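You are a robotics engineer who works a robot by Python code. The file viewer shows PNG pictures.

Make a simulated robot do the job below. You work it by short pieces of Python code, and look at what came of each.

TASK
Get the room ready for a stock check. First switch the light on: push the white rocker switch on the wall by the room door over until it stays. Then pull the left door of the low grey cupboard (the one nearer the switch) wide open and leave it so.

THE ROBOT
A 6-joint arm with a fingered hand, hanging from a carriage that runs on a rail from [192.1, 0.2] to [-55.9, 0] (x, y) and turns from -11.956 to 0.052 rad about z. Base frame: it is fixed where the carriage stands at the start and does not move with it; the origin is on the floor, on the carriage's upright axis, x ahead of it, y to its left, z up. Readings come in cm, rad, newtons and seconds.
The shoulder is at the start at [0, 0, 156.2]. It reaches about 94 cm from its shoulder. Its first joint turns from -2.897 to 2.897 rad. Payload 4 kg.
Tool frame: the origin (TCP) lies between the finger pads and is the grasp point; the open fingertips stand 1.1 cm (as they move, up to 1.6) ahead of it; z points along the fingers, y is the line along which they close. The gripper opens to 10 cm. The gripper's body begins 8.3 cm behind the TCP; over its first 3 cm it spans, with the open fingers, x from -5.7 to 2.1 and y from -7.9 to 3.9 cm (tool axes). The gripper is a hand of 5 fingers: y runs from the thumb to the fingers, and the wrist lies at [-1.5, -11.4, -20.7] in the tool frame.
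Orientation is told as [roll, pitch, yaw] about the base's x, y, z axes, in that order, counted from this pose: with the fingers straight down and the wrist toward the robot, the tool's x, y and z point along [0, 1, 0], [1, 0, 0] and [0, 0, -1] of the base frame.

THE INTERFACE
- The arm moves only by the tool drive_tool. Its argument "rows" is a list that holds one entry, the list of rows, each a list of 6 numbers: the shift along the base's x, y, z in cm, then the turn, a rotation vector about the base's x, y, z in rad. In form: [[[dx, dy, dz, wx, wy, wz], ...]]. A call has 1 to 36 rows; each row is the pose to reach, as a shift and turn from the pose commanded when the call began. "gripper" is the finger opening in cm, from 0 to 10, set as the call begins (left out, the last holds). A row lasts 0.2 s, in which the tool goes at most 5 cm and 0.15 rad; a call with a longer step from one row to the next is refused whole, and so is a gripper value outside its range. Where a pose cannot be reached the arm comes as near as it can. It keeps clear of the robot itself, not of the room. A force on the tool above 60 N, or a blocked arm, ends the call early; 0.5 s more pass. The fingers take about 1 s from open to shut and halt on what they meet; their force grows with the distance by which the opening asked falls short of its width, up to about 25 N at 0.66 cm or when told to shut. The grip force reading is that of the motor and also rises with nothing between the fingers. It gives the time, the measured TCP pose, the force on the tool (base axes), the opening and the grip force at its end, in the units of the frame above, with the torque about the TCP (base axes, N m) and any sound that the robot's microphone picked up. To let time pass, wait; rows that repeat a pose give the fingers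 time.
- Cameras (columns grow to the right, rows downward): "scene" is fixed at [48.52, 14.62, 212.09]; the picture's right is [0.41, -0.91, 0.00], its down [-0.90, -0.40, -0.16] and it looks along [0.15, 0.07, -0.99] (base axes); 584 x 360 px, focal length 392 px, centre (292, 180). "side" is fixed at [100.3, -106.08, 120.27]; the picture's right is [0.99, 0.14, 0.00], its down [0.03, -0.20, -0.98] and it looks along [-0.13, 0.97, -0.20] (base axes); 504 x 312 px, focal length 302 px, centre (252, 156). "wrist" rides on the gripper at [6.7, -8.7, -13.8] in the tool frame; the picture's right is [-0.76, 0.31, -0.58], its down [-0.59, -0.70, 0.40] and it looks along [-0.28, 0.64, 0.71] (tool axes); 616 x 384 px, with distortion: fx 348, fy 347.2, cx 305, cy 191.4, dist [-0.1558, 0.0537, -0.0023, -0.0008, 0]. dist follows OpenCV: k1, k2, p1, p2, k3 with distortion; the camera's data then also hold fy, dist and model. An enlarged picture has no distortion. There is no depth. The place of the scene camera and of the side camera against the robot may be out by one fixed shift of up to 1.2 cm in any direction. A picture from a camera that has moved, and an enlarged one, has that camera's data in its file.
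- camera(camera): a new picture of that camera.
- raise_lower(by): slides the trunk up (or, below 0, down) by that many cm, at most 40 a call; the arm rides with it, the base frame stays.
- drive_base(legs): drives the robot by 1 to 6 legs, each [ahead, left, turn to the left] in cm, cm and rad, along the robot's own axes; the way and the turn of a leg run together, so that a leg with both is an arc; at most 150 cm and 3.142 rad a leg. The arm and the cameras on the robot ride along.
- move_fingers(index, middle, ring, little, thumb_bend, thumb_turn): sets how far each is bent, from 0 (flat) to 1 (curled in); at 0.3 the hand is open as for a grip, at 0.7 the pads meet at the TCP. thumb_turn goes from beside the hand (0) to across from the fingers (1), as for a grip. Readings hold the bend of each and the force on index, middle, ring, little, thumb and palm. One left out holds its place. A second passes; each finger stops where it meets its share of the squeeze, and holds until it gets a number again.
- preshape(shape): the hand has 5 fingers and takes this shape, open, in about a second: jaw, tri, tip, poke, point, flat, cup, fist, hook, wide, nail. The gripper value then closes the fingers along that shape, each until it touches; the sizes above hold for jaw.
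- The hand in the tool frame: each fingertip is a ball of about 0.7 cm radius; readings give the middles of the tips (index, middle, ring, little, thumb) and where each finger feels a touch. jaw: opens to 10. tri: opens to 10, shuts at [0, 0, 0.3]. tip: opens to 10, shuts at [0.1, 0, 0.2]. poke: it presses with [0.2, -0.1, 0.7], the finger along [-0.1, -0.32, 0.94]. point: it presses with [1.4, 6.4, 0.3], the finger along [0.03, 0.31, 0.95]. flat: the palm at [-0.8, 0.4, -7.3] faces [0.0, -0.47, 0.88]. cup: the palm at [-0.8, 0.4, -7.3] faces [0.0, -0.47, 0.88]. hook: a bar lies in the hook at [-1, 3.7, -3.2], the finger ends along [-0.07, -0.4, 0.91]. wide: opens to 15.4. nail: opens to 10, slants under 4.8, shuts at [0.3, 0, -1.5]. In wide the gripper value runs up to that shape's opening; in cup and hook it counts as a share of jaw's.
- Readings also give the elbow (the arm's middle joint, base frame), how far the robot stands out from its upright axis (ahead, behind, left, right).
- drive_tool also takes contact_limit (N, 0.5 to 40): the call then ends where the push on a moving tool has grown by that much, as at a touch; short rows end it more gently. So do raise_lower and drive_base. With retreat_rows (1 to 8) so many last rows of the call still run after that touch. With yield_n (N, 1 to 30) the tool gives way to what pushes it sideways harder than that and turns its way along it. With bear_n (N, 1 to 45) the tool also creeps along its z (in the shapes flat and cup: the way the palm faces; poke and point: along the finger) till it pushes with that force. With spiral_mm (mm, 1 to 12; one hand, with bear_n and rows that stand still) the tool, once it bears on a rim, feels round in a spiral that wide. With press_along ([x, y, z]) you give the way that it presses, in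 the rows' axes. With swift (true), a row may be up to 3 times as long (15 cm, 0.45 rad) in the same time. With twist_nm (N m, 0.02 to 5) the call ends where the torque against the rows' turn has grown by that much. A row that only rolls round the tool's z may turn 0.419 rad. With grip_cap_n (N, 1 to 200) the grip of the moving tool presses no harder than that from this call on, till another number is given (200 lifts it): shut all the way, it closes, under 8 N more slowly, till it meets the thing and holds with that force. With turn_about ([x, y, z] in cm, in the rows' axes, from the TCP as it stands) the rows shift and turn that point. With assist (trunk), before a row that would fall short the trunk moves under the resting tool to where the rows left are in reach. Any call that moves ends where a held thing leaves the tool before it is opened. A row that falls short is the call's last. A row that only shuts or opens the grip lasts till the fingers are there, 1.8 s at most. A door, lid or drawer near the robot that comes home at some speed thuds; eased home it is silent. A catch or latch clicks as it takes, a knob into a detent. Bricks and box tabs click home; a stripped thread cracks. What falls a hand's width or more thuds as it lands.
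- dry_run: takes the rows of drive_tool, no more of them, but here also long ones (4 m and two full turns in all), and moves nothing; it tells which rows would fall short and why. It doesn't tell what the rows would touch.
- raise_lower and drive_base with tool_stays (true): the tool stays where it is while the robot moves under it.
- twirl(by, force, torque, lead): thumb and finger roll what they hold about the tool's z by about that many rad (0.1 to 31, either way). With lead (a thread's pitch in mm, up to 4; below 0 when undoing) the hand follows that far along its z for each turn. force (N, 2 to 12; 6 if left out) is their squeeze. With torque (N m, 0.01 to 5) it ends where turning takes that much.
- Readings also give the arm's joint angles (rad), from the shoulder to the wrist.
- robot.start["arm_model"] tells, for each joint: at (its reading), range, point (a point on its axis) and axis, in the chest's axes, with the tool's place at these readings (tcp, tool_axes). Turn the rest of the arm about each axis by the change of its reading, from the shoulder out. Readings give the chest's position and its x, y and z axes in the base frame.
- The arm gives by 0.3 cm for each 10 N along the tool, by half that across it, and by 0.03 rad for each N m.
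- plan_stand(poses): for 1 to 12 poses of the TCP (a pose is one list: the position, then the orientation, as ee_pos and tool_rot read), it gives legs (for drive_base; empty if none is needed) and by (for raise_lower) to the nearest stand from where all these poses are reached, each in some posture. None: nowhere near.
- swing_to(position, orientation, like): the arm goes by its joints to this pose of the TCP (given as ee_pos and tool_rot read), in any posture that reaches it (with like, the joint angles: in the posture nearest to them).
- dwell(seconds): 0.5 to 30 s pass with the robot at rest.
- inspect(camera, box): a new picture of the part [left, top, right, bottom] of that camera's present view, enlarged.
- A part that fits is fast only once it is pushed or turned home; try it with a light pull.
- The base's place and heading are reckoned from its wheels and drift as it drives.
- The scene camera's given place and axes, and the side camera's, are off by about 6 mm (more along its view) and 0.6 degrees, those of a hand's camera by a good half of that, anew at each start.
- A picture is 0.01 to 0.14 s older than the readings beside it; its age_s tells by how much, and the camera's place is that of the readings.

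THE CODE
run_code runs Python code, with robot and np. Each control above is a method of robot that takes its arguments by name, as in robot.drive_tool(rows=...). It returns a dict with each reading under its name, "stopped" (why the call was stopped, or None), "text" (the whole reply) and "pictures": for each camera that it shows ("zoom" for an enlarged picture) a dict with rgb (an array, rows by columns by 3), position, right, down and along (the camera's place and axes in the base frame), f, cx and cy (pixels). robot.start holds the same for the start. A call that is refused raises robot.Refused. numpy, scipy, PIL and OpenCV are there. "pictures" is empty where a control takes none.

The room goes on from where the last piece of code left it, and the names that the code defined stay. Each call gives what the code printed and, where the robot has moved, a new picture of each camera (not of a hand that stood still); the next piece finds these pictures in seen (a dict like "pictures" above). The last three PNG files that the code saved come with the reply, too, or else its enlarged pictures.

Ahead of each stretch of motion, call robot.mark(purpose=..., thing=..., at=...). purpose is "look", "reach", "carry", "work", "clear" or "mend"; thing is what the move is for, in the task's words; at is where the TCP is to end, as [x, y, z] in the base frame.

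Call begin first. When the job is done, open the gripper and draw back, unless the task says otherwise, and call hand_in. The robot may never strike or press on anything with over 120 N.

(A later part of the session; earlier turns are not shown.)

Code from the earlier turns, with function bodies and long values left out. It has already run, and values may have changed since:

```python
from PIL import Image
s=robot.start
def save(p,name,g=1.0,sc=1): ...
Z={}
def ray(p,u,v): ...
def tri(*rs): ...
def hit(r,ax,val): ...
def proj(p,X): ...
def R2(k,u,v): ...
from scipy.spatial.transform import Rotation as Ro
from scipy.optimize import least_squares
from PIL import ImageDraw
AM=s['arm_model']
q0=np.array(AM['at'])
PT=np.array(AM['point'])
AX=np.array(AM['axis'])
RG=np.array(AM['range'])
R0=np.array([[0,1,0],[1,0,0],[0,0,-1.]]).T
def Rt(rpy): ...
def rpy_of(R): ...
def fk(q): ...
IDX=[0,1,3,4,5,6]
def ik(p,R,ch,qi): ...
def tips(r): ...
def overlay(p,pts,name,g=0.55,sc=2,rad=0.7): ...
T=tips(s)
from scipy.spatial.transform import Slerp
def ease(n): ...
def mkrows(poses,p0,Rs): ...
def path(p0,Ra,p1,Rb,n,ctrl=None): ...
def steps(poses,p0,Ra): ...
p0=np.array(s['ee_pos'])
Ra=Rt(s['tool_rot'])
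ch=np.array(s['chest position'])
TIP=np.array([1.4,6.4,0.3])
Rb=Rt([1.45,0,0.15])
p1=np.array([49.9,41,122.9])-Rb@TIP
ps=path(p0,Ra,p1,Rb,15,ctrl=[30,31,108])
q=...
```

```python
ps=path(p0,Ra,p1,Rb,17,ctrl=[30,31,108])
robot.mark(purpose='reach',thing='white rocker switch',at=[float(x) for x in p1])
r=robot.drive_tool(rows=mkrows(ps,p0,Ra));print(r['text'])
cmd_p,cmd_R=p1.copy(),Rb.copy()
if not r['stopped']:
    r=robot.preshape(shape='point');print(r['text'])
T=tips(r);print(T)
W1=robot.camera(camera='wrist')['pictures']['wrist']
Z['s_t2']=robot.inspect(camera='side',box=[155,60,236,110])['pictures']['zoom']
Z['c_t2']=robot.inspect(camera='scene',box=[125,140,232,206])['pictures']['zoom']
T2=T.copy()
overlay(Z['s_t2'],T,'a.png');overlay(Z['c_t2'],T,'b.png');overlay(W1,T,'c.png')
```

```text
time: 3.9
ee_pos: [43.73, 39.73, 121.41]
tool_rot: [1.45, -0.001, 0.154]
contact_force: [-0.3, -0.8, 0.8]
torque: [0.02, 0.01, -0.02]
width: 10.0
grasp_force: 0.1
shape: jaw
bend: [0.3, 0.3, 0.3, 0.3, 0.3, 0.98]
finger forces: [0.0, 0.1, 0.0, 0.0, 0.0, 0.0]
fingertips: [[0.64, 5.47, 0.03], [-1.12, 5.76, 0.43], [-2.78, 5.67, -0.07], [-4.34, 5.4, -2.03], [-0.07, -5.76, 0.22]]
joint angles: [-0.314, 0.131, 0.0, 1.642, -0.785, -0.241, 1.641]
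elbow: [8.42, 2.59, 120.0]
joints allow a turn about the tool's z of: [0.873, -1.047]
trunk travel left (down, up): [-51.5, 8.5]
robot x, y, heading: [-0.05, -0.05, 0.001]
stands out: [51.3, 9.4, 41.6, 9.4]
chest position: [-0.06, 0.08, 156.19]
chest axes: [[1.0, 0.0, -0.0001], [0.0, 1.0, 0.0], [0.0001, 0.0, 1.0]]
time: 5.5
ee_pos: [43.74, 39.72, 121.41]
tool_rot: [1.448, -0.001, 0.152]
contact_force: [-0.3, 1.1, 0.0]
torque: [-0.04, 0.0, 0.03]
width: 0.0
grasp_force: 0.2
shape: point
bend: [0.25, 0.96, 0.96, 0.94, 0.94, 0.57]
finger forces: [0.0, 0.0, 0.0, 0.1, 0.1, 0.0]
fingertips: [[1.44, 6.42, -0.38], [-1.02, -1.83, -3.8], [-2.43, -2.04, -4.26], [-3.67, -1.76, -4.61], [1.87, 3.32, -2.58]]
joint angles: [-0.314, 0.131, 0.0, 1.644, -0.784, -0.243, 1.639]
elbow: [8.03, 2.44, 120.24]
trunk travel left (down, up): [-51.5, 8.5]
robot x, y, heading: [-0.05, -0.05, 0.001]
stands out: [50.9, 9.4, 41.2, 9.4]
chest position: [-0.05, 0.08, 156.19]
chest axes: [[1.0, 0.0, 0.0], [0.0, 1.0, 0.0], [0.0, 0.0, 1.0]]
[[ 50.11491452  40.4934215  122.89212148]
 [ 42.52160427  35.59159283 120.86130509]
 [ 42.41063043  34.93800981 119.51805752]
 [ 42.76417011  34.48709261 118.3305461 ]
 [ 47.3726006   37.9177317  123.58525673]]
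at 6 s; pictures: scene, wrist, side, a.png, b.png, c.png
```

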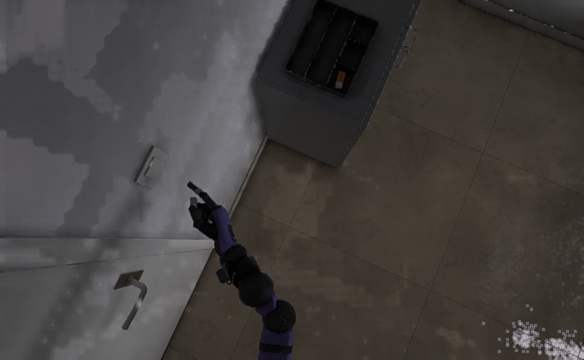

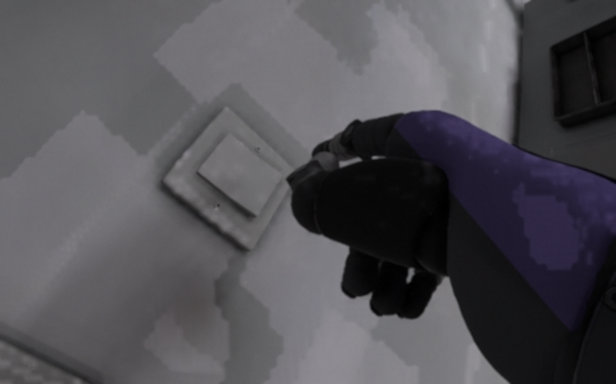

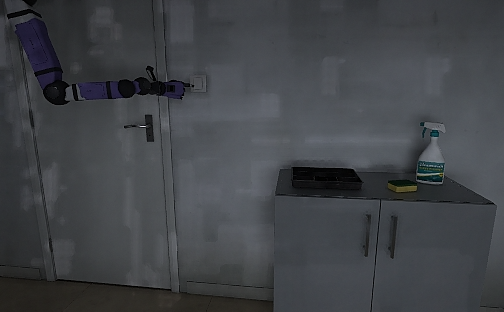

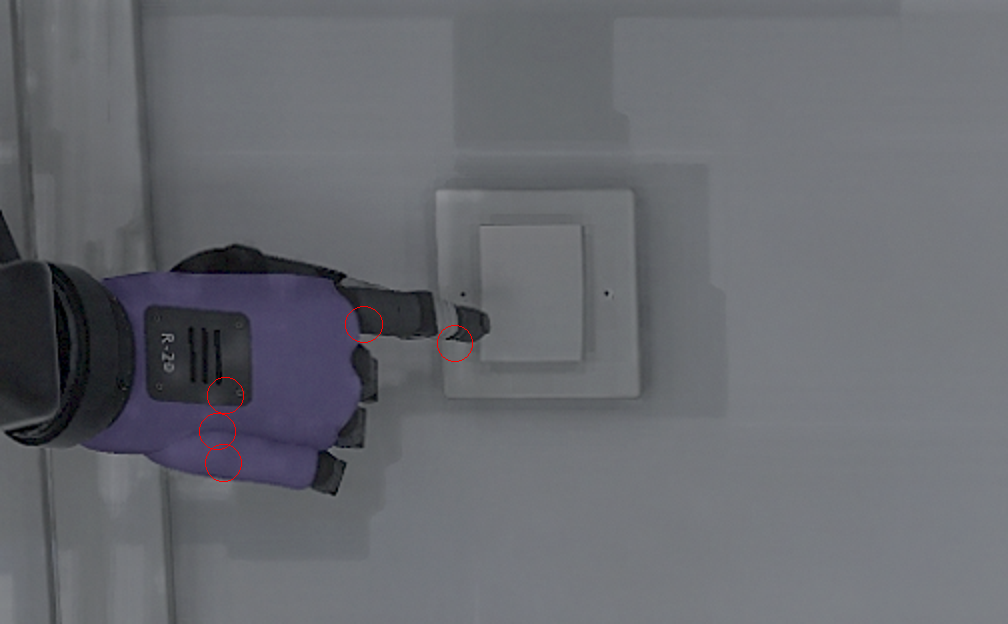

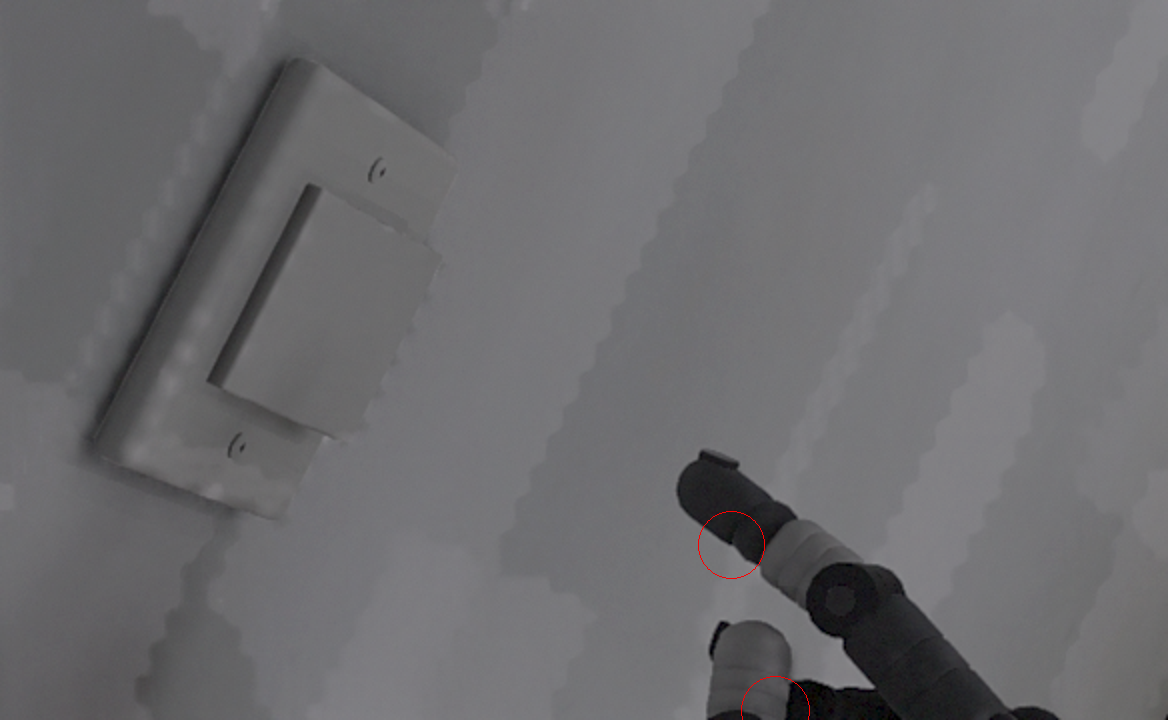

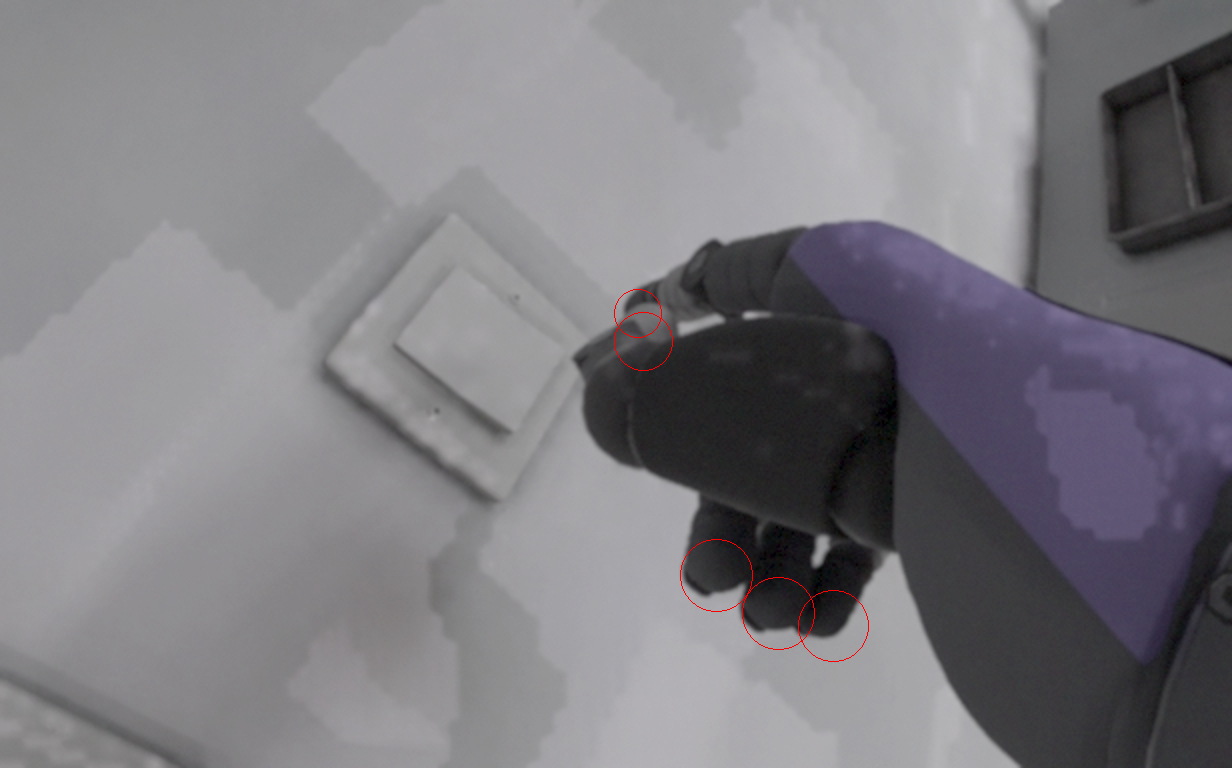

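```python
Z['W1']=W1
t,_=tri(R2('s_t2',473,325),R2('c_t2',707,489));off=t-T2[0];print(t,_,off)
print('screws',np.array([47.55,49.93,125.11])-off,np.array([53.83,49.91,125.15])-off)
print('wrist',hit(R2('W1',436,412),1,49.0),hit(R2('W1',517,298),1,49.0))
print('wrist lower corners',hit(R2('W1',512,431),1,48.1),hit(R2('W1',566,352),1,48.1))
print('lower corners',np.array([48.58,48.98,122.36])-off,np.array([52.96,48.99,122.38])-off)
```

```text
[ 50.8   41.22 123.64] [0.15, 0.15] [0.68508548 0.7265785  0.74787852]
screws [ 46.86491452  49.2034215  124.36212148] [ 53.14491452  49.1834215  124.40212148]
wrist [ 47.28  49.   124.11] [ 53.44  49.   124.08]
wrist lower corners [ 48.23  48.1  121.54] [ 52.52  48.1  121.35]
lower corners [ 47.89491452  48.2534215  121.61212148] [ 52.27491452  48.2634215  121.63212148]
at 6 s; pictures: none, as the robot has not moved
```

```python
d=np.array([50.15,46.9,122.5])-T2[0]
rel=[d*k/12 for k in range(1,13)]+[d+[0,0.16*k,0] for k in range(1,12)]
robot.mark(purpose='work',thing='white rocker switch',at=[float(x) for x in cmd_p+rel[-1]])
r=robot.drive_tool(rows=[[[float(a) for a in x]+[0,0,0] for x in rel]],contact_limit=9);print(r['text'])
print(tips(r))
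a=robot.inspect(camera='scene',box=[105,135,202,195])['pictures']['zoom'];save(a,'a.png',0.7,2)
```

```text
time: 11.0
ee_pos: [43.71, 47.34, 121.03]
tool_rot: [1.454, -0.004, 0.137]
contact_force: [-1.4, -3.1, 0.4]
torque: [0.05, -0.03, -0.2]
width: 0.0
grasp_force: 0.0
shape: point
bend: [0.26, 1.0, 1.0, 1.0, 1.0, 0.87]
finger forces: [2.7, 0.0, 0.0, 0.0, 0.1, 0.1]
fingertips: [[1.4, 6.19, -0.34], [-1.02, -1.96, -4.47], [-2.28, -2.19, -5.04], [-3.39, -1.83, -5.39], [1.8, 3.05, -2.37]]
touch: [[1.76, 6.75, 0.02], -, -, -, -]
joint angles: [-0.525, 0.208, 0.0, 1.522, -0.548, -0.227, 1.58]
elbow: [9.72, 5.62, 120.68]
joints allow a turn about the tool's z of: [1.047, -0.873]
trunk travel left (down, up): [-51.5, 8.5]
robot x, y, heading: [-0.05, -0.05, 0.001]
stands out: [50.9, 9.7, 48.8, 9.7]
chest position: [-0.05, 0.06, 156.2]
chest axes: [[1.0, 0.0001, -0.0001], [-0.0001, 1.0, -0.0003], [0.0001, 0.0003, 1.0]]
heard: click
stopped in row 23: the force on the tool changed by as much as was asked; the commanded pose now lies on the row's line, as far along as the tool got
[[ 49.86012226  48.01168687 122.4848309 ]
 [ 42.39288073  42.55689396 120.53000657]
 [ 42.26710146  41.81986457 119.344103  ]
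 [ 42.69307224  41.39711425 118.2838997 ]
 [ 47.01604292  45.63140554 123.10609855]]
at 11 s; pictures: scene, wrist, side, a.png
```

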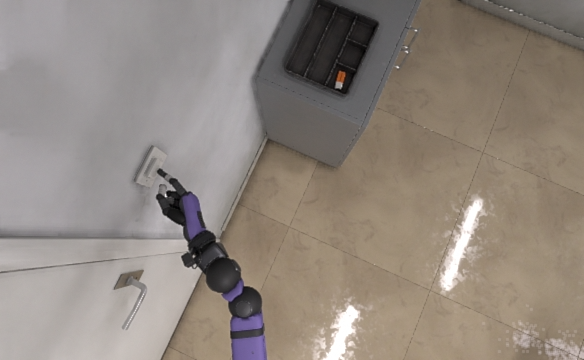

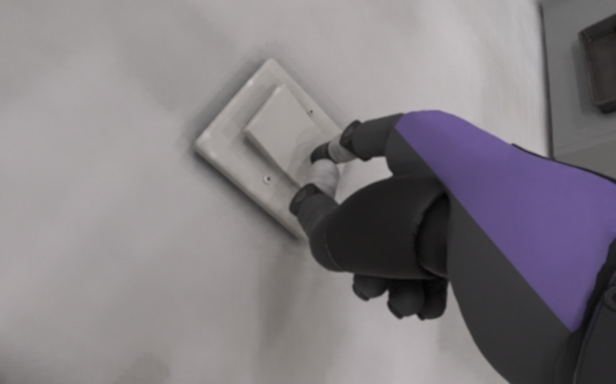

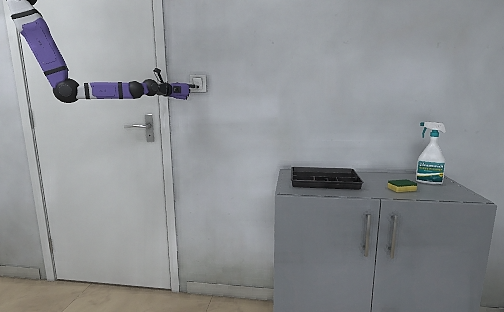

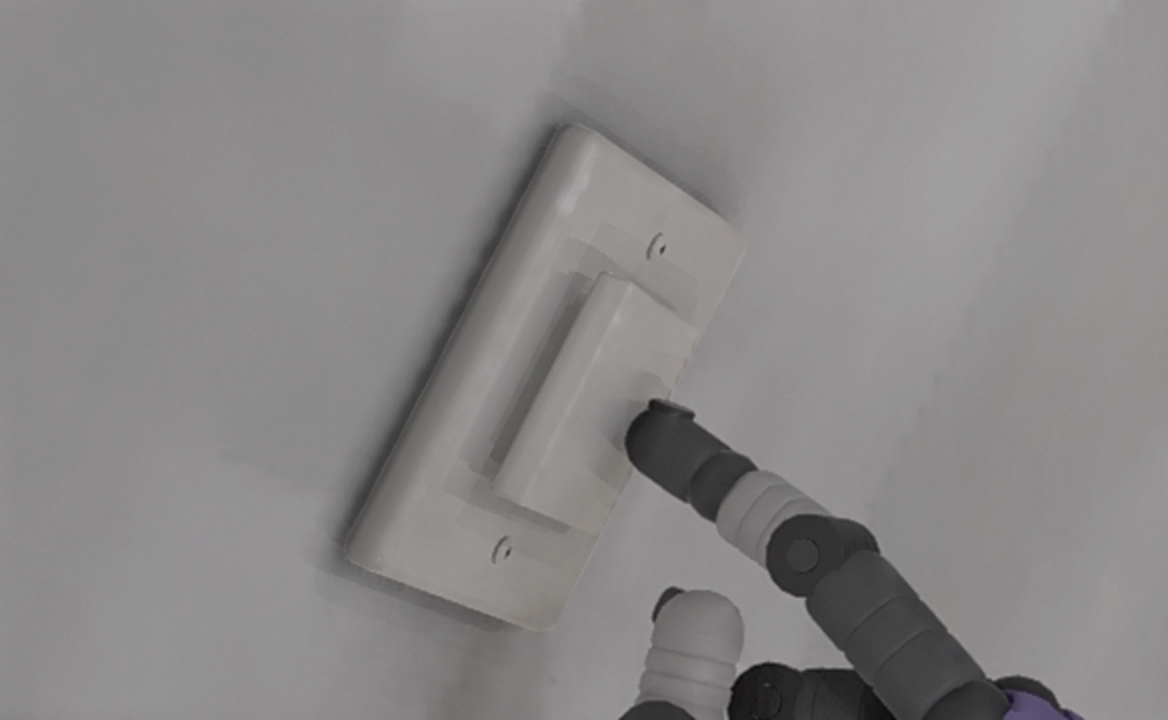

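```python
r_sw=r
H=np.array([94.2,7.4]);B=np.array([129.0,2.7])
def Rz(a): return Ro.from_euler('z',a).as_matrix()
def doorpose(th,zg,tilt,y0,k=1.0,H=H,B=B):
    b=H+Rz(-th)[:2,:2]@(B-H)
    return np.r_[b,zg],Rt([np.pi/2-tilt,0,y0-k*th])
def clear_door(P,th):
    # distance of points to door slab
    L=(P[:,:2]-H)@Rz(-th)[:2,:2]
    dx=np.maximum(0,np.maximum(-L[:,0],L[:,0]-40));dy=np.maximum(0,np.abs(L[:,1])-1);dz=np.maximum(0,P[:,2]-80.5)
    return np.sqrt(dx**2+dy**2+dz**2).min()
def armpts(q,ch):
    p,R,pts=fk(q);pts=pts+ch
    out=[]
    for a,b in [(1,3),(3,4),(4,5),(5,6)]:
        out+=[pts[a]+(pts[b]-pts[a])*t for t in np.linspace(0,1,6)]
    return np.array(out)
res=[]
for xb in (60,66,72,78,84):
  for zc in (106,112,120,128):
    for tilt in (0.15,0.35):
      for y0 in (-0.2,0.1):
        chh=np.array([xb,0,zc]);q=np.array([0.4,0.4,0,1.2,-1.1,-0.2,1.6]);m=9;c=99;E=0;Q=[]
        for th in np.radians([0,25,50,75,100]):
            p,R=doorpose(th,69,tilt,y0)
            q,e=ik(p,R,chh,q);E=max(E,e)
            if e>0.2:break
            m=min(m,np.minimum(q-RG[:,0],RG[:,1]-q)[IDX].min());c=min(c,clear_door(armpts(q,chh),th));Q.append(q.round(2))
        if E<0.2: res.append((round(m,2),round(c,1),xb,zc,tilt,y0,Q))
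res.sort(key=lambda x:-x[0])
for x in res[:14]: print(x[:6],x[6][0],x[6][2],x[6][-1])
```

```text
(np.float64(0.36), np.float64(16.7), 66, 112, 0.35, -0.2) [ 0.44  0.52  0.    0.94 -1.1  -0.23  1.25] [ 0.9  -0.07  0.    1.76 -0.75 -0.37  1.44] [ 2.   -0.76  0.    2.19 -0.92 -0.2   1.24]
(np.float64(0.33), np.float64(17.1), 60, 106, 0.15, -0.2) [ 0.4   0.82  0.    0.41 -1.11  0.03  1.18] [ 0.77  0.03  0.    1.71 -0.64 -0.26  1.58] [ 0.26 -0.68  0.    2.24  0.76 -0.11  1.49]
(np.float64(0.2), np.float64(16.7), 60, 106, 0.35, -0.2) [ 0.39  0.7   0.    0.81 -1.07 -0.25  1.3 ] [ 0.76  0.06  0.    1.81 -0.65 -0.52  1.54] [ 0.22 -0.65  0.    2.36  0.87 -0.37  1.24]
(np.float64(0.19), np.float64(16.6), 60, 112, 0.35, -0.2) [ 0.38  0.88  0.    0.22 -1.01 -0.04  0.94] [ 0.75  0.04  0.    1.64 -0.59 -0.37  1.42] [ 0.26 -0.65  0.    2.16  0.78 -0.24  1.39]
(np.float64(0.16), np.float64(16.7), 66, 106, 0.35, -0.2) [ 0.44  0.5   0.    1.18 -1.17 -0.32  1.46] [ 0.92 -0.05  0.    1.94 -0.83 -0.5   1.6 ] [ 2.11 -0.78  0.    2.4  -1.07 -0.3   1.4 ]
(np.float64(0.03), np.float64(11.6), 66, 112, 0.15, -0.2) [ 0.45  0.62  0.    0.6  -1.16  0.02  1.15] [ 0.93 -0.07  0.    1.63 -0.78 -0.11  1.47] [ 2.49 -0.71  0.    2.   -1.44 -0.09  1.2 ]
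(np.float64(0.0), np.float64(10.8), 66, 106, 0.15, -0.2) [ 0.45  0.52  0.    1.   -1.17 -0.1   1.44] [ 0.94 -0.07  0.    1.83 -0.81 -0.25  1.61] [ 2.5  -0.75  0.    2.25 -1.47 -0.11  1.4 ]
at 11 s; pictures: none, as the robot has not moved
```

```python
import time
t0=time.time();res=[]
for xb in (58,62,66,70):
  for zc in (106,113):
    for tilt in (0.3,0.5):
      for y0,k in ((-0.1,0.8),(-0.3,0.8),(-0.1,0.6),(-0.3,0.6),(-0.3,1.0)):
        chh=np.array([xb,0,zc]);q=np.array([0.4,0.4,0,1.2,-1.1,-0.2,1.6]);m=9;c=99;E=0;Q=[]
        for th in np.radians([0,25,50,75,88,100]):
            p,R=doorpose(th,70,tilt,y0,k)
            q,e=ik(p,R,chh,q);E=max(E,e)
            if e>0.2:break
            m=min(m,np.minimum(q-RG[:,0],RG[:,1]-q)[IDX].min());c=min(c,clear_door(armpts(q,chh),th));Q.append(q.round(2))
        if E<0.2: res.append((round(float(m),2),round(float(np.abs(np.diff(Q,axis=0)[-2:]).max()),2),round(float(c),1),xb,zc,tilt,y0,k,Q))
res.sort(key=lambda x:-x[0])
for x in res[:30]: print(x[:8],x[8][0],x[8][-1])
print(time.time()-t0)
```

```text
(0.34, 0.5, 15.8, 62, 113, 0.3, -0.3, 0.8) [ 0.38  0.57  0.    0.82 -0.96 -0.13  1.23] [ 1.94 -0.59  0.    2.1  -1.13 -0.21  1.33]
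(0.33, 0.2, 14.9, 58, 113, 0.5, -0.3, 0.8) [ 0.32  0.67  0.    0.76 -0.84 -0.31  1.14] [ 1.15 -0.6   0.    2.24 -0.33 -0.45  1.28]
(0.32, 0.41, 14.9, 62, 113, 0.5, -0.3, 0.8) [ 0.35  0.52  0.    1.03 -0.91 -0.39  1.24] [ 1.74 -0.62  0.    2.25 -0.93 -0.43  1.31]
(0.29, 1.69, 15.8, 70, 113, 0.3, -0.3, 1.0) [ 0.46  0.31  0.    1.25 -1.06 -0.23  1.38] [ 0.12 -0.86  0.    2.17  0.99 -0.1   1.61]
(0.28, 0.96, 14.9, 66, 113, 0.5, -0.3, 1.0) [ 0.39  0.4   0.    1.24 -0.97 -0.43  1.31] [ 0.02 -0.73  0.    2.28  1.16 -0.39  1.27]
(0.27, 0.84, 15.8, 62, 113, 0.3, -0.3, 1.0) [ 0.38  0.57  0.    0.82 -0.96 -0.13  1.23] [-0.07 -0.64  0.    2.12  1.19 -0.21  1.47]
(0.24, 0.71, 14.9, 62, 113, 0.5, -0.3, 1.0) [ 0.35  0.52  0.    1.03 -0.91 -0.39  1.24] [-0.01 -0.6   0.    2.25  1.22 -0.42  1.18]
(0.22, 0.23, 15.8, 58, 106, 0.3, -0.3, 0.8) [ 0.35  0.67  0.    0.88 -0.95 -0.22  1.37] [ 1.39 -0.61  0.    2.34 -0.62 -0.37  1.48]
(0.21, 0.59, 14.9, 58, 113, 0.5, -0.3, 1.0) [ 0.32  0.67  0.    0.76 -0.84 -0.31  1.14] [-0.01 -0.48  0.    2.2   1.26 -0.44  1.1 ]
(0.21, 0.5, 15.8, 62, 106, 0.3, -0.3, 0.8) [ 0.39  0.53  0.    1.13 -1.01 -0.28  1.46] [ 1.96 -0.6   0.    2.36 -1.22 -0.31  1.57]
(0.2, 0.21, 15.7, 58, 113, 0.3, -0.3, 0.8) [ 0.35  0.86  0.    0.23 -0.92  0.05  1.  ] [ 1.35 -0.6   0.    2.11 -0.55 -0.19  1.36]
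(0.2, 0.65, 15.7, 58, 113, 0.3, -0.3, 1.0) [ 0.35  0.86  0.    0.23 -0.92  0.05  1.  ] [-0.05 -0.53  0.    2.08  1.18 -0.23  1.41]
(0.19, 0.67, 15.8, 58, 106, 0.3, -0.3, 1.0) [ 0.35  0.67  0.    0.88 -0.95 -0.22  1.37] [-0.06 -0.52  0.    2.33  1.27 -0.32  1.15]
(0.19, 1.67, 14.9, 70, 113, 0.5, -0.3, 1.0) [ 0.43  0.3   0.    1.4  -1.04 -0.46  1.37] [-0.14 -0.86  0.    2.3   1.27 -0.36  1.39]
(0.18, 0.88, 15.8, 62, 106, 0.3, -0.3, 1.0) [ 0.39  0.53  0.    1.13 -1.01 -0.28  1.46] [-0.1  -0.65  0.    2.38  1.28 -0.29  1.23]
(0.16, 0.31, 16.9, 58, 106, 0.5, -0.1, 0.8) [ 0.37  0.9   0.    0.56 -1.09 -0.34  1.14] [ 1.67 -0.4   0.    2.41 -1.25 -0.58  1.7 ]
(0.15, 1.75, 15.8, 70, 106, 0.3, -0.3, 1.0) [ 0.47  0.32  0.    1.48 -1.13 -0.34  1.6 ] [ 0.16 -0.92  0.    2.42  0.97 -0.2   1.45]
(0.13, 0.32, 14.9, 58, 113, 0.5, -0.3, 0.6) [ 0.32  0.67  0.    0.76 -0.84 -0.31  1.14] [ 1.73 -0.34  0.    2.12 -1.34 -0.45  1.47]
(0.12, 0.22, 14.9, 58, 106, 0.5, -0.3, 0.8) [ 0.33  0.66  0.    1.03 -0.93 -0.47  1.36] [ 1.21 -0.58  0.    2.45 -0.45 -0.66  1.39]
(0.12, 1.36, 15.8, 66, 113, 0.3, -0.3, 1.0) [ 0.42  0.43  0.    1.06 -1.01 -0.2   1.32] [-0.25 -0.75  0.    2.14  1.35 -0.2   1.57]
(0.09, 0.34, 15.7, 58, 113, 0.3, -0.3, 0.6) [ 0.35  0.86  0.    0.23 -0.92  0.05  1.  ] [ 1.8  -0.33  0.    1.97 -1.37 -0.25  1.45]
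(0.08, 0.42, 14.9, 62, 106, 0.5, -0.3, 0.8) [ 0.36  0.54  0.    1.25 -1.01 -0.52  1.45] [ 1.81 -0.57  0.    2.48 -1.13 -0.56  1.58]
(0.08, 0.4, 16.9, 62, 113, 0.5, -0.1, 0.8) [ 0.4   0.76  0.    0.58 -1.08 -0.29  1.04] [ 1.95 -0.44  0.    2.18 -1.39 -0.43  1.44]
(0.06, 0.74, 14.9, 62, 106, 0.5, -0.3, 1.0) [ 0.36  0.54  0.    1.25 -1.01 -0.52  1.45] [-0.04 -0.55  0.    2.5   1.4  -0.49  0.85]
(0.03, 0.59, 14.9, 58, 106, 0.5, -0.3, 1.0) [ 0.33  0.66  0.    1.03 -0.93 -0.47  1.36] [-0.03 -0.41  0.    2.44  1.44 -0.51  0.76]
(0.03, 1.09, 14.9, 66, 106, 0.5, -0.3, 1.0) [ 0.4   0.44  0.    1.43 -1.09 -0.55  1.53] [-0.07 -0.7   0.    2.54  1.37 -0.46  0.97]
(0.03, 0.58, 14.9, 66, 113, 0.5, -0.3, 0.8) [ 0.39  0.4   0.    1.24 -0.97 -0.43  1.31] [ 2.23 -0.56  0.    2.24 -1.44 -0.41  1.37]
(0.01, 0.34, 15.8, 58, 106, 0.3, -0.3, 0.6) [ 0.35  0.67  0.    0.88 -0.95 -0.22  1.37] [ 1.81 -0.3   0.    2.22 -1.46 -0.29  1.74]
(0.01, 1.47, 15.8, 66, 106, 0.3, -0.3, 1.0) [ 0.42  0.42  0.    1.32 -1.07 -0.32  1.54] [-0.3  -0.78  0.    2.41  1.45 -0.25  1.33]
(0.01, 1.64, 14.9, 70, 106, 0.5, -0.3, 1.0) [ 0.44  0.34  0.    1.59 -1.16 -0.56  1.61] [ 0.13 -0.87  0.    2.55  1.09 -0.45  1.14]
18.029658317565918
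at 11 s; pictures: none, as the robot has not moved
```

```python
for xb,tilt,y0,k in ((62,0.35,-0.28,0.85),(63,0.4,-0.28,0.86),(64,0.35,-0.28,0.88),(61,0.4,-0.3,0.84)):
    chh=np.array([xb,0,116.2]);q=np.array([0.4,0.4,0,1.2,-1.1,-0.2,1.6]);print(xb,tilt,y0,k)
    p,R=doorpose(0,70.5,tilt,y0,k)
    for back in (9,-1):
        q,e=ik(p-back*R[:,2],R,chh,q);print('  back',back,q.round(2),round(e,2))
    for th in (15,30,45,60,75,85,95,100):
        p,R=doorpose(np.radians(th),70.5,tilt,y0,k);q,e=ik(p+0.7*R[:,2],R,chh,q);print('  ',th,q.round(2),round(e,2),(fk(q)[2][4]).round(0))
```

```text
62 0.35 -0.28 0.85
  back 9 [ 0.55  0.64  0.    0.72 -1.12 -0.19  1.16] 0.0
  back -1 [ 0.36  0.62  0.    0.65 -0.93 -0.1   1.11] 0.0
   15 [ 0.49  0.43  0.    0.99 -0.86 -0.18  1.24] 0.0 [ 38. -20. -39.]
   30 [ 0.62  0.27  0.    1.25 -0.78 -0.24  1.31] 0.0 [ 31. -22. -40.]
   45 [ 0.76  0.09  0.    1.48 -0.71 -0.28  1.36] 0.0 [ 23. -22. -40.]
   60 [ 0.9  -0.09  0.    1.69 -0.63 -0.3   1.37] 0.0 [ 16. -20. -40.]
   75 [ 1.07 -0.28  0.    1.86 -0.57 -0.28  1.36] 0.0 [  9. -16. -40.]
   85 [ 1.2  -0.42  0.    1.96 -0.55 -0.25  1.34] 0.0 [  5. -12. -40.]
   95 [ 1.4  -0.57  0.    2.04 -0.6  -0.19  1.3 ] 0.0 [  1.  -8. -40.]
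   100 [ 1.6  -0.64  0.    2.06 -0.71 -0.17  1.26] 0.0 [ -0.  -5. -39.]
63 0.4 -0.28 0.86
  back 9 [ 0.55  0.58  0.    0.89 -1.13 -0.28  1.23] 0.0
  back -1 [ 0.36  0.55  0.    0.81 -0.92 -0.19  1.15] 0.0
   15 [ 0.49  0.39  0.    1.09 -0.85 -0.26  1.25] 0.0 [ 37. -20. -39.]
   30 [ 0.63  0.23  0.    1.33 -0.78 -0.31  1.31] 0.0 [ 30. -22. -39.]
   45 [ 0.77  0.07  0.    1.54 -0.7  -0.35  1.35] 0.0 [ 23. -22. -40.]
   60 [ 0.91 -0.11  0.    1.74 -0.63 -0.36  1.36] 0.0 [ 15. -20. -40.]
   75 [ 1.08 -0.3   0.    1.91 -0.57 -0.34  1.34] 0.0 [  8. -15. -39.]
   85 [ 1.22 -0.44  0.    2.   -0.55 -0.31  1.32] 0.0 [  4. -12. -39.]
   95 [ 1.44 -0.58  0.    2.07 -0.61 -0.25  1.27] 0.0 [  1.  -7. -39.]
   100 [ 1.66 -0.65  0.    2.1  -0.74 -0.23  1.23] 0.0 [ -0.  -5. -39.]
64 0.35 -0.28 0.88
  back 9 [ 0.58  0.57  0.    0.86 -1.16 -0.22  1.22] 0.0
  back -1 [ 0.38  0.53  0.    0.82 -0.95 -0.15  1.17] 0.0
   15 [ 0.51  0.37  0.    1.1  -0.88 -0.21  1.27] 0.0 [ 36. -20. -40.]
   30 [ 0.65  0.21  0.    1.33 -0.79 -0.26  1.33] 0.0 [ 29. -22. -40.]
   45 [ 0.79  0.04  0.    1.55 -0.71 -0.29  1.36] 0.0 [ 21. -21. -40.]
   60 [ 0.94 -0.14  0.    1.73 -0.64 -0.3   1.37] 0.0 [ 14. -19. -40.]
   75 [ 1.11 -0.33  0.    1.9  -0.58 -0.27  1.35] 0.0 [  7. -15. -40.]
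   85 [ 1.27 -0.46  0.    1.98 -0.57 -0.23  1.33] 0.0 [  3. -11. -40.]
   95 [ 1.53 -0.6   0.    2.05 -0.66 -0.18  1.28] 0.0 [  0.  -6. -40.]
   100 [ 1.81 -0.66  0.    2.07 -0.86 -0.17  1.22] 0.0 [ -1.  -4. -39.]
61 0.4 -0.3 0.84
  back 9 [ 0.53  0.62  0.    0.82 -1.08 -0.26  1.2 ] 0.0
  back -1 [ 0.34  0.62  0.    0.69 -0.87 -0.15  1.11] 0.0
   15 [ 0.47  0.44  0.    1.01 -0.81 -0.24  1.23] 0.0 [ 39. -20. -39.]
   30 [ 0.59  0.28  0.    1.27 -0.73 -0.3   1.3 ] 0.0 [ 32. -21. -39.]
   45 [ 0.72  0.1   0.    1.5  -0.65 -0.34  1.34] 0.0 [ 25. -22. -39.]
   60 [ 0.85 -0.08  0.    1.7  -0.57 -0.36  1.35] 0.0 [ 17. -20. -40.]
   75 [ 0.99 -0.27  0.    1.88 -0.48 -0.35  1.34] 0.0 [ 10. -16. -40.]
   85 [ 1.1  -0.42  0.    1.98 -0.44 -0.31  1.32] 0.0 [  6. -12. -39.]
   95 [ 1.23 -0.56  0.    2.07 -0.41 -0.25  1.29] 0.0 [  3.  -8. -39.]
   100 [ 1.34 -0.64  0.    2.1  -0.44 -0.22  1.27] 0.0 [  1.  -5. -39.]
at 11 s; pictures: none, as the robot has not moved
```

```python
XB,TILT,Y0,K=62,0.35,-0.28,0.84
pg,Rg=doorpose(0,70.5,TILT,Y0,K)
pre=pg-9*Rg[:,2]
tgt=pre-[XB,0,-40]
pc=np.array(r['ee_pos'])+[0,0.1,0]
ps=path(pc,Rb,tgt,Rg,18,ctrl=[45,20,120]);print(tgt,steps(ps,pc,Rb))
q=np.array(r['joint angles'])
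for p,R in ps[::3]+ps[-1:]:
    q,e=ik(p,R,ch,q);print(p.round(1),q.round(2),round(e,2))
dr=robot.dry_run(rows=mkrows(ps,pc,Rb));print(dr['text'])
if 'every row is in reach' in dr['text']:
    robot.mark(purpose='clear',thing='white rocker switch',at=[float(x) for x in tgt])
    r=robot.drive_tool(rows=mkrows(ps,pc,Rb));print(r['text'])
    a=robot.inspect(camera='scene',box=[105,135,202,195])['pictures']['zoom'];save(a,'a.png',0.8,1)
```

```text
[ 64.6635914   -5.42510329 113.58608027] (np.float64(4.0007502294604995), np.float64(0.03369698834747781))
[ 43.8  45.7 121. ] [-0.48  0.19  0.    1.56 -0.59 -0.25  1.59] 0.0
[ 44.7  37.9 120.5] [-0.3   0.1   0.    1.69 -0.72 -0.29  1.62] 0.0
[ 47.1  27.8 119.6] [-0.03  0.06  0.    1.74 -0.93 -0.31  1.64] 0.0
[ 51.1  16.9 118.1] [ 0.25  0.14  0.    1.64 -1.11 -0.3   1.61] 0.0
[ 56.5   6.5 116.3] [ 0.43  0.3   0.    1.38 -1.19 -0.28  1.5 ] 0.0
[ 61.9  -1.7 114.5] [ 0.53  0.5   0.    1.   -1.16 -0.24  1.3 ] 0.0
[ 64.7  -5.4 113.6] [ 0.55  0.65  0.    0.71 -1.12 -0.19  1.16] 0.0
every row is in reach
fingertips at the last pose, as now bent (base frame): [[70.7, -7.1, 115.1], [61.5, -9.4, 114.3], [61.0, -10.3, 113.3], [61.1, -11.0, 112.3], [67.1, -8.0, 116.2]]
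time: 15.1
ee_pos: [64.71, -5.6, 113.88]
tool_rot: [1.225, 0.002, -0.277]
contact_force: [0.2, -0.5, -0.2]
torque: [0.01, 0.01, -0.01]
width: 0.0
grasp_force: 0.0
shape: point
bend: [0.26, 1.0, 1.0, 1.0, 1.0, 0.87]
finger forces: [0.0, 0.1, 0.0, 0.0, 0.0, 0.0]
fingertips: [[1.42, 6.32, -0.34], [-1.02, -1.96, -4.47], [-2.28, -2.19, -5.04], [-3.39, -1.83, -5.39], [1.8, 3.05, -2.37]]
joint angles: [0.557, 0.649, 0.0, 0.714, -1.129, -0.19, 1.162]
elbow: [21.47, -13.31, 128.86]
joints allow a turn about the tool's z of: [1.396, -0.175]
trunk travel left (down, up): [-51.5, 8.5]
robot x, y, heading: [-0.05, -0.05, 0.001]
stands out: [71.6, 10.0, 10.1, 31.5]
chest position: [-0.06, 0.09, 156.19]
chest axes: [[1.0, 0.0, -0.0001], [0.0, 1.0, 0.0001], [0.0001, -0.0001, 1.0]]
at 15 s; pictures: scene, wrist, side, a.png
```

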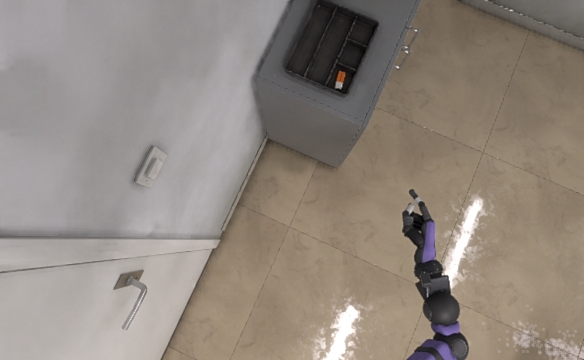

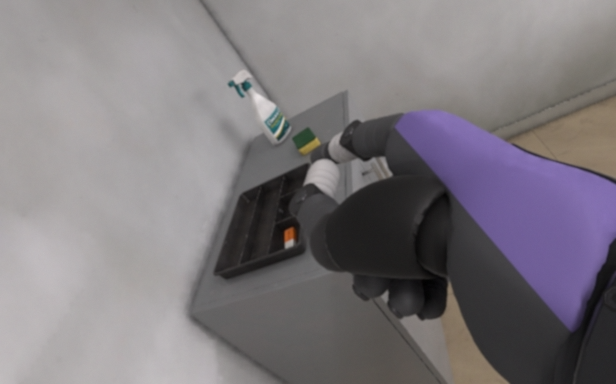

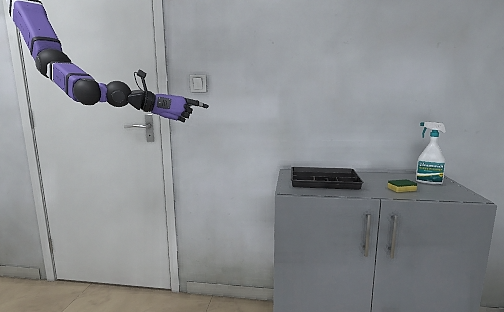

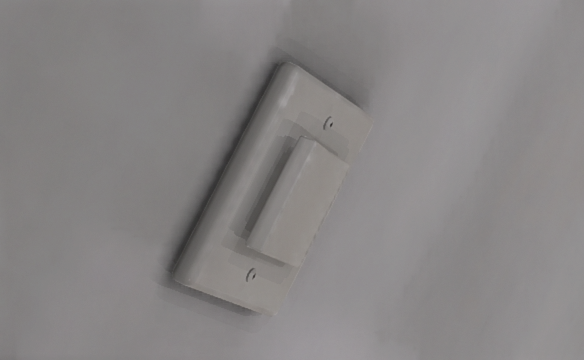

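```python
def zoom_at(cam,X,w=None):
    p=s['pictures'][cam];u,v=proj(p,X);Hh,Ww=p['rgb'].shape[:2]
    w=w or Ww/6;h=w*Hh/Ww
    l=min(max(u-w/2,0),Ww-w);t=min(max(v-h/2,0),Hh-h)
    return robot.inspect(camera=cam,box=[int(l),int(t),int(l+w),int(t+h)])['pictures']['zoom']
T3=tips(r);Z['s_t3']=zoom_at('side',T3[0]);Z['c_t3']=zoom_at('scene',T3[0]);Z['W3']=seen['wrist']
overlay(Z['s_t3'],T3[:1],'a.png',0.8);overlay(Z['c_t3'],T3[:1],'b.png',0.8)
robot.mark(purpose='reach',thing='left door of the low grey cupboard',at=[float(x) for x in pre])
r=robot.drive_base(legs=[[XB,0,0]]);print(r['text'])
T4=tips(r);print(T3[0],T4[0])
```

```text
time: 18.7
ee_pos: [126.92, -5.71, 113.82]
tool_rot: [1.224, 0.003, -0.279]
contact_force: [0.7, 0.0, 1.2]
torque: [-0.02, -0.01, 0.02]
width: 0.0
grasp_force: 0.0
shape: point
bend: [0.26, 1.0, 1.0, 1.0, 1.0, 0.87]
finger forces: [0.0, 0.0, 0.0, 0.0, 0.0, 0.0]
fingertips: [[1.42, 6.32, -0.34], [-1.02, -1.96, -4.47], [-2.28, -2.19, -5.04], [-3.39, -1.83, -5.39], [1.8, 3.05, -2.37]]
joint angles: [0.557, 0.642, 0.0, 0.728, -1.131, -0.195, 1.169]
elbow: [83.86, -13.41, 128.81]
trunk travel left (down, up): [-51.5, 8.5]
robot x, y, heading: [62.58, 0.11, -0.004]
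stands out: [71.6, 10.0, 10.1, 31.5]
chest position: [62.51, 0.07, 156.17]
chest axes: [[1.0, -0.0014, 0.0], [0.0014, 1.0, 0.0], [0.0, 0.0, 1.0]]
[ 70.83600858  -7.17385287 115.31854303] [133.04462766  -7.2951019  115.25205727]
at 19 s; pictures: scene, wrist, side, a.png, b.png
```

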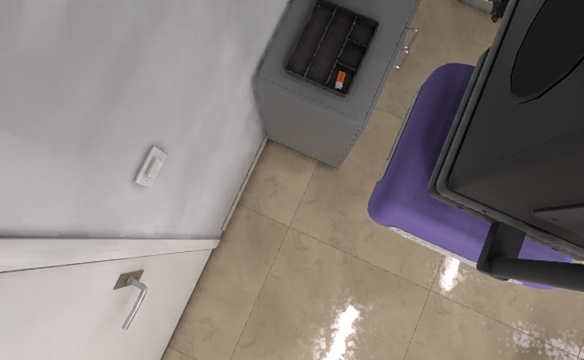

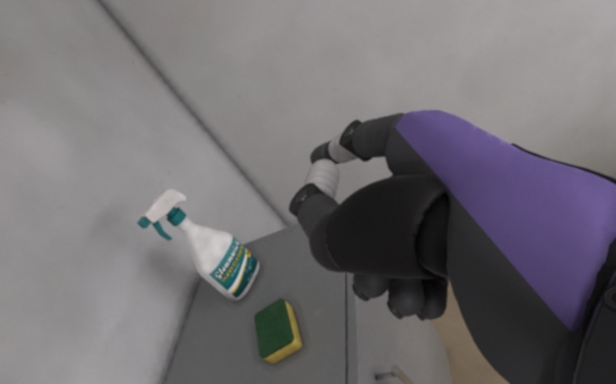

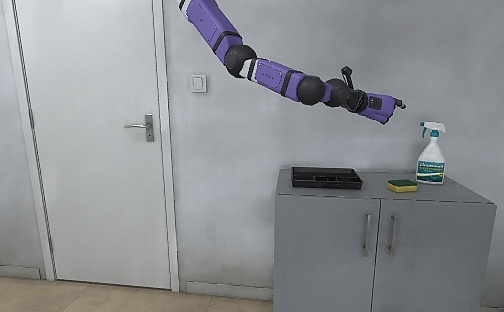

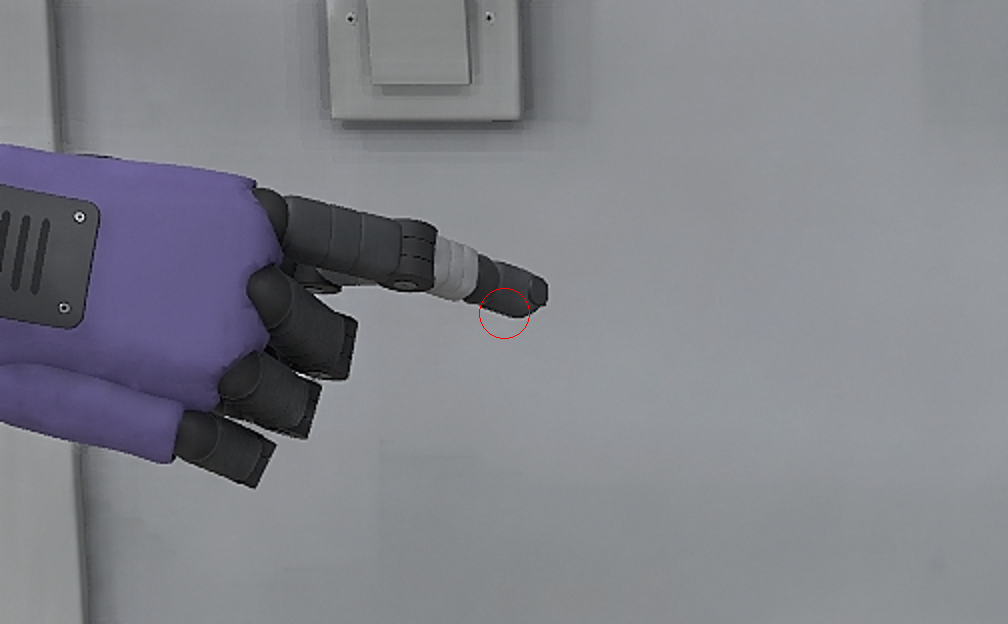

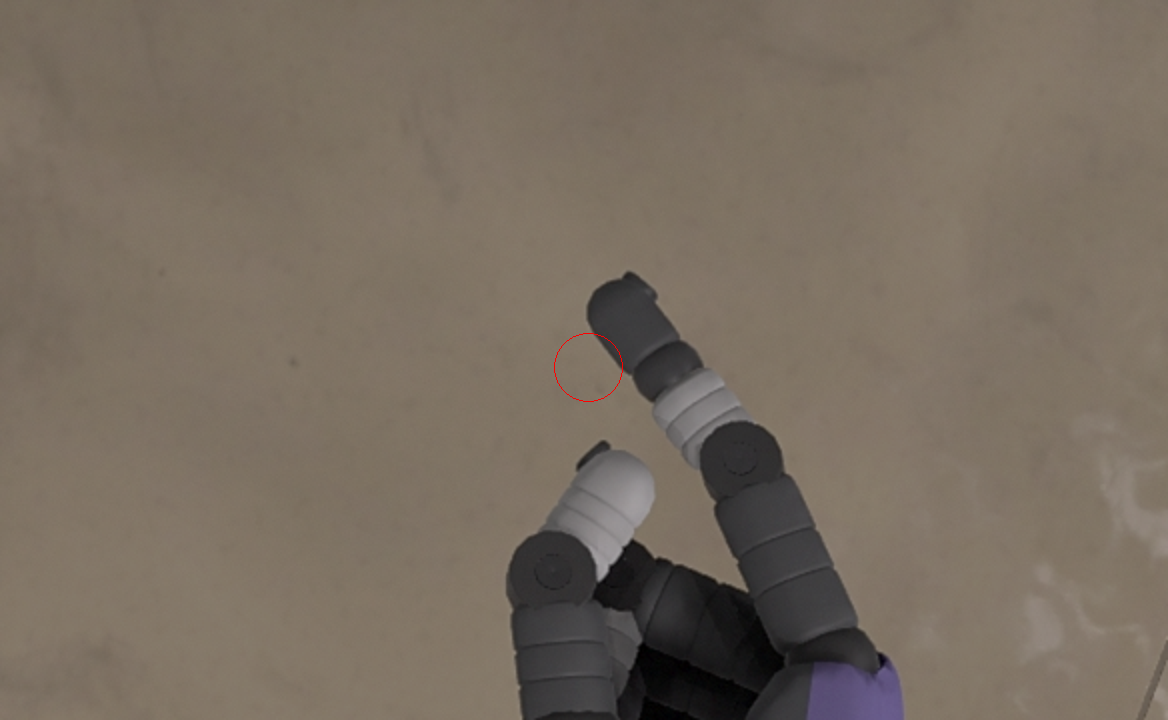

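```python
Z['s_t4']=zoom_at('side',T4[0]);Z['W4']=seen['wrist']
r=robot.raise_lower(by=-40);print(r['text'])
if not r['stopped']:
    r=robot.preshape(shape='jaw');print(r['text'])
T5=tips(r);print(T5)
Z['W5']=robot.camera(camera='wrist')['pictures']['wrist']
Z['s_t5']=zoom_at('side',[129,-2,71],120);Z['c_t5']=zoom_at('scene',[127,-2,73],110)
Bp=[[129,2.7,z] for z in (59.2,70.5,76.2)]
overlay(Z['s_t5'],list(T5)+Bp,'a.png',0.8);overlay(Z['c_t5'],list(T5)+Bp,'b.png',0.8);overlay(Z['W5'],list(T5)+Bp,'c.png',0.8)
```

```text
time: 24.1
ee_pos: [126.95, -5.73, 73.89]
tool_rot: [1.224, 0.003, -0.279]
contact_force: [-0.2, -0.5, 0.5]
torque: [0.05, -0.01, 0.02]
width: 0.0
grasp_force: 0.1
shape: point
bend: [0.26, 1.0, 1.0, 1.0, 1.0, 0.87]
finger forces: [0.1, 0.0, 0.1, 0.1, 0.0, 0.0]
fingertips: [[1.42, 6.32, -0.34], [-1.02, -1.96, -4.47], [-2.28, -2.19, -5.04], [-3.39, -1.83, -5.39], [1.8, 3.05, -2.37]]
joint angles: [0.557, 0.646, 0.0, 0.721, -1.129, -0.194, 1.166]
elbow: [83.96, -13.21, 88.79]
trunk travel left (down, up): [-11.5, 48.5]
robot x, y, heading: [62.62, 0.11, -0.004]
stands out: [71.6, 10.0, 10.1, 31.5]
chest position: [62.45, 0.02, 116.27]
chest axes: [[1.0, -0.0014, 0.0], [0.0014, 1.0, 0.0], [0.0, 0.0, 1.0]]
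time: 25.0
ee_pos: [126.96, -5.72, 73.85]
tool_rot: [1.224, 0.003, -0.279]
contact_force: [0.8, 0.8, 0.0]
torque: [0.03, 0.02, -0.01]
width: 9.75
grasp_force: 0.1
shape: jaw
bend: [0.3, 0.35, 0.33, 0.41, 0.31, 0.97]
finger forces: [0.0, 0.1, 0.0, 0.1, 0.0, 0.0]
fingertips: [[0.69, 5.6, 0.01], [-1.11, 4.97, 0.52], [-2.66, 5.17, 0.17], [-4.38, 4.4, -1.57], [0.2, -5.37, 0.37]]
joint angles: [0.557, 0.646, 0.0, 0.719, -1.129, -0.192, 1.164]
elbow: [83.96, -13.21, 88.79]
trunk travel left (down, up): [-11.5, 48.5]
robot x, y, heading: [62.62, 0.11, -0.004]
stands out: [71.0, 10.0, 10.1, 31.5]
chest position: [62.45, 0.02, 116.28]
chest axes: [[1.0, -0.0014, 0.0], [0.0014, 1.0, 0.0], [0.0, 0.0, 1.0]]
[[132.4124688   -7.02824122  74.47872009]
 [131.76505516  -6.98024933  72.61443675]
 [131.71772537  -7.85710949  71.27508013]
 [130.3628884   -9.77934164  70.2511952 ]
 [121.91240415  -3.84132427  73.92844493]]
at 25 s; pictures: scene, wrist, side, a.png, b.png, c.png
```

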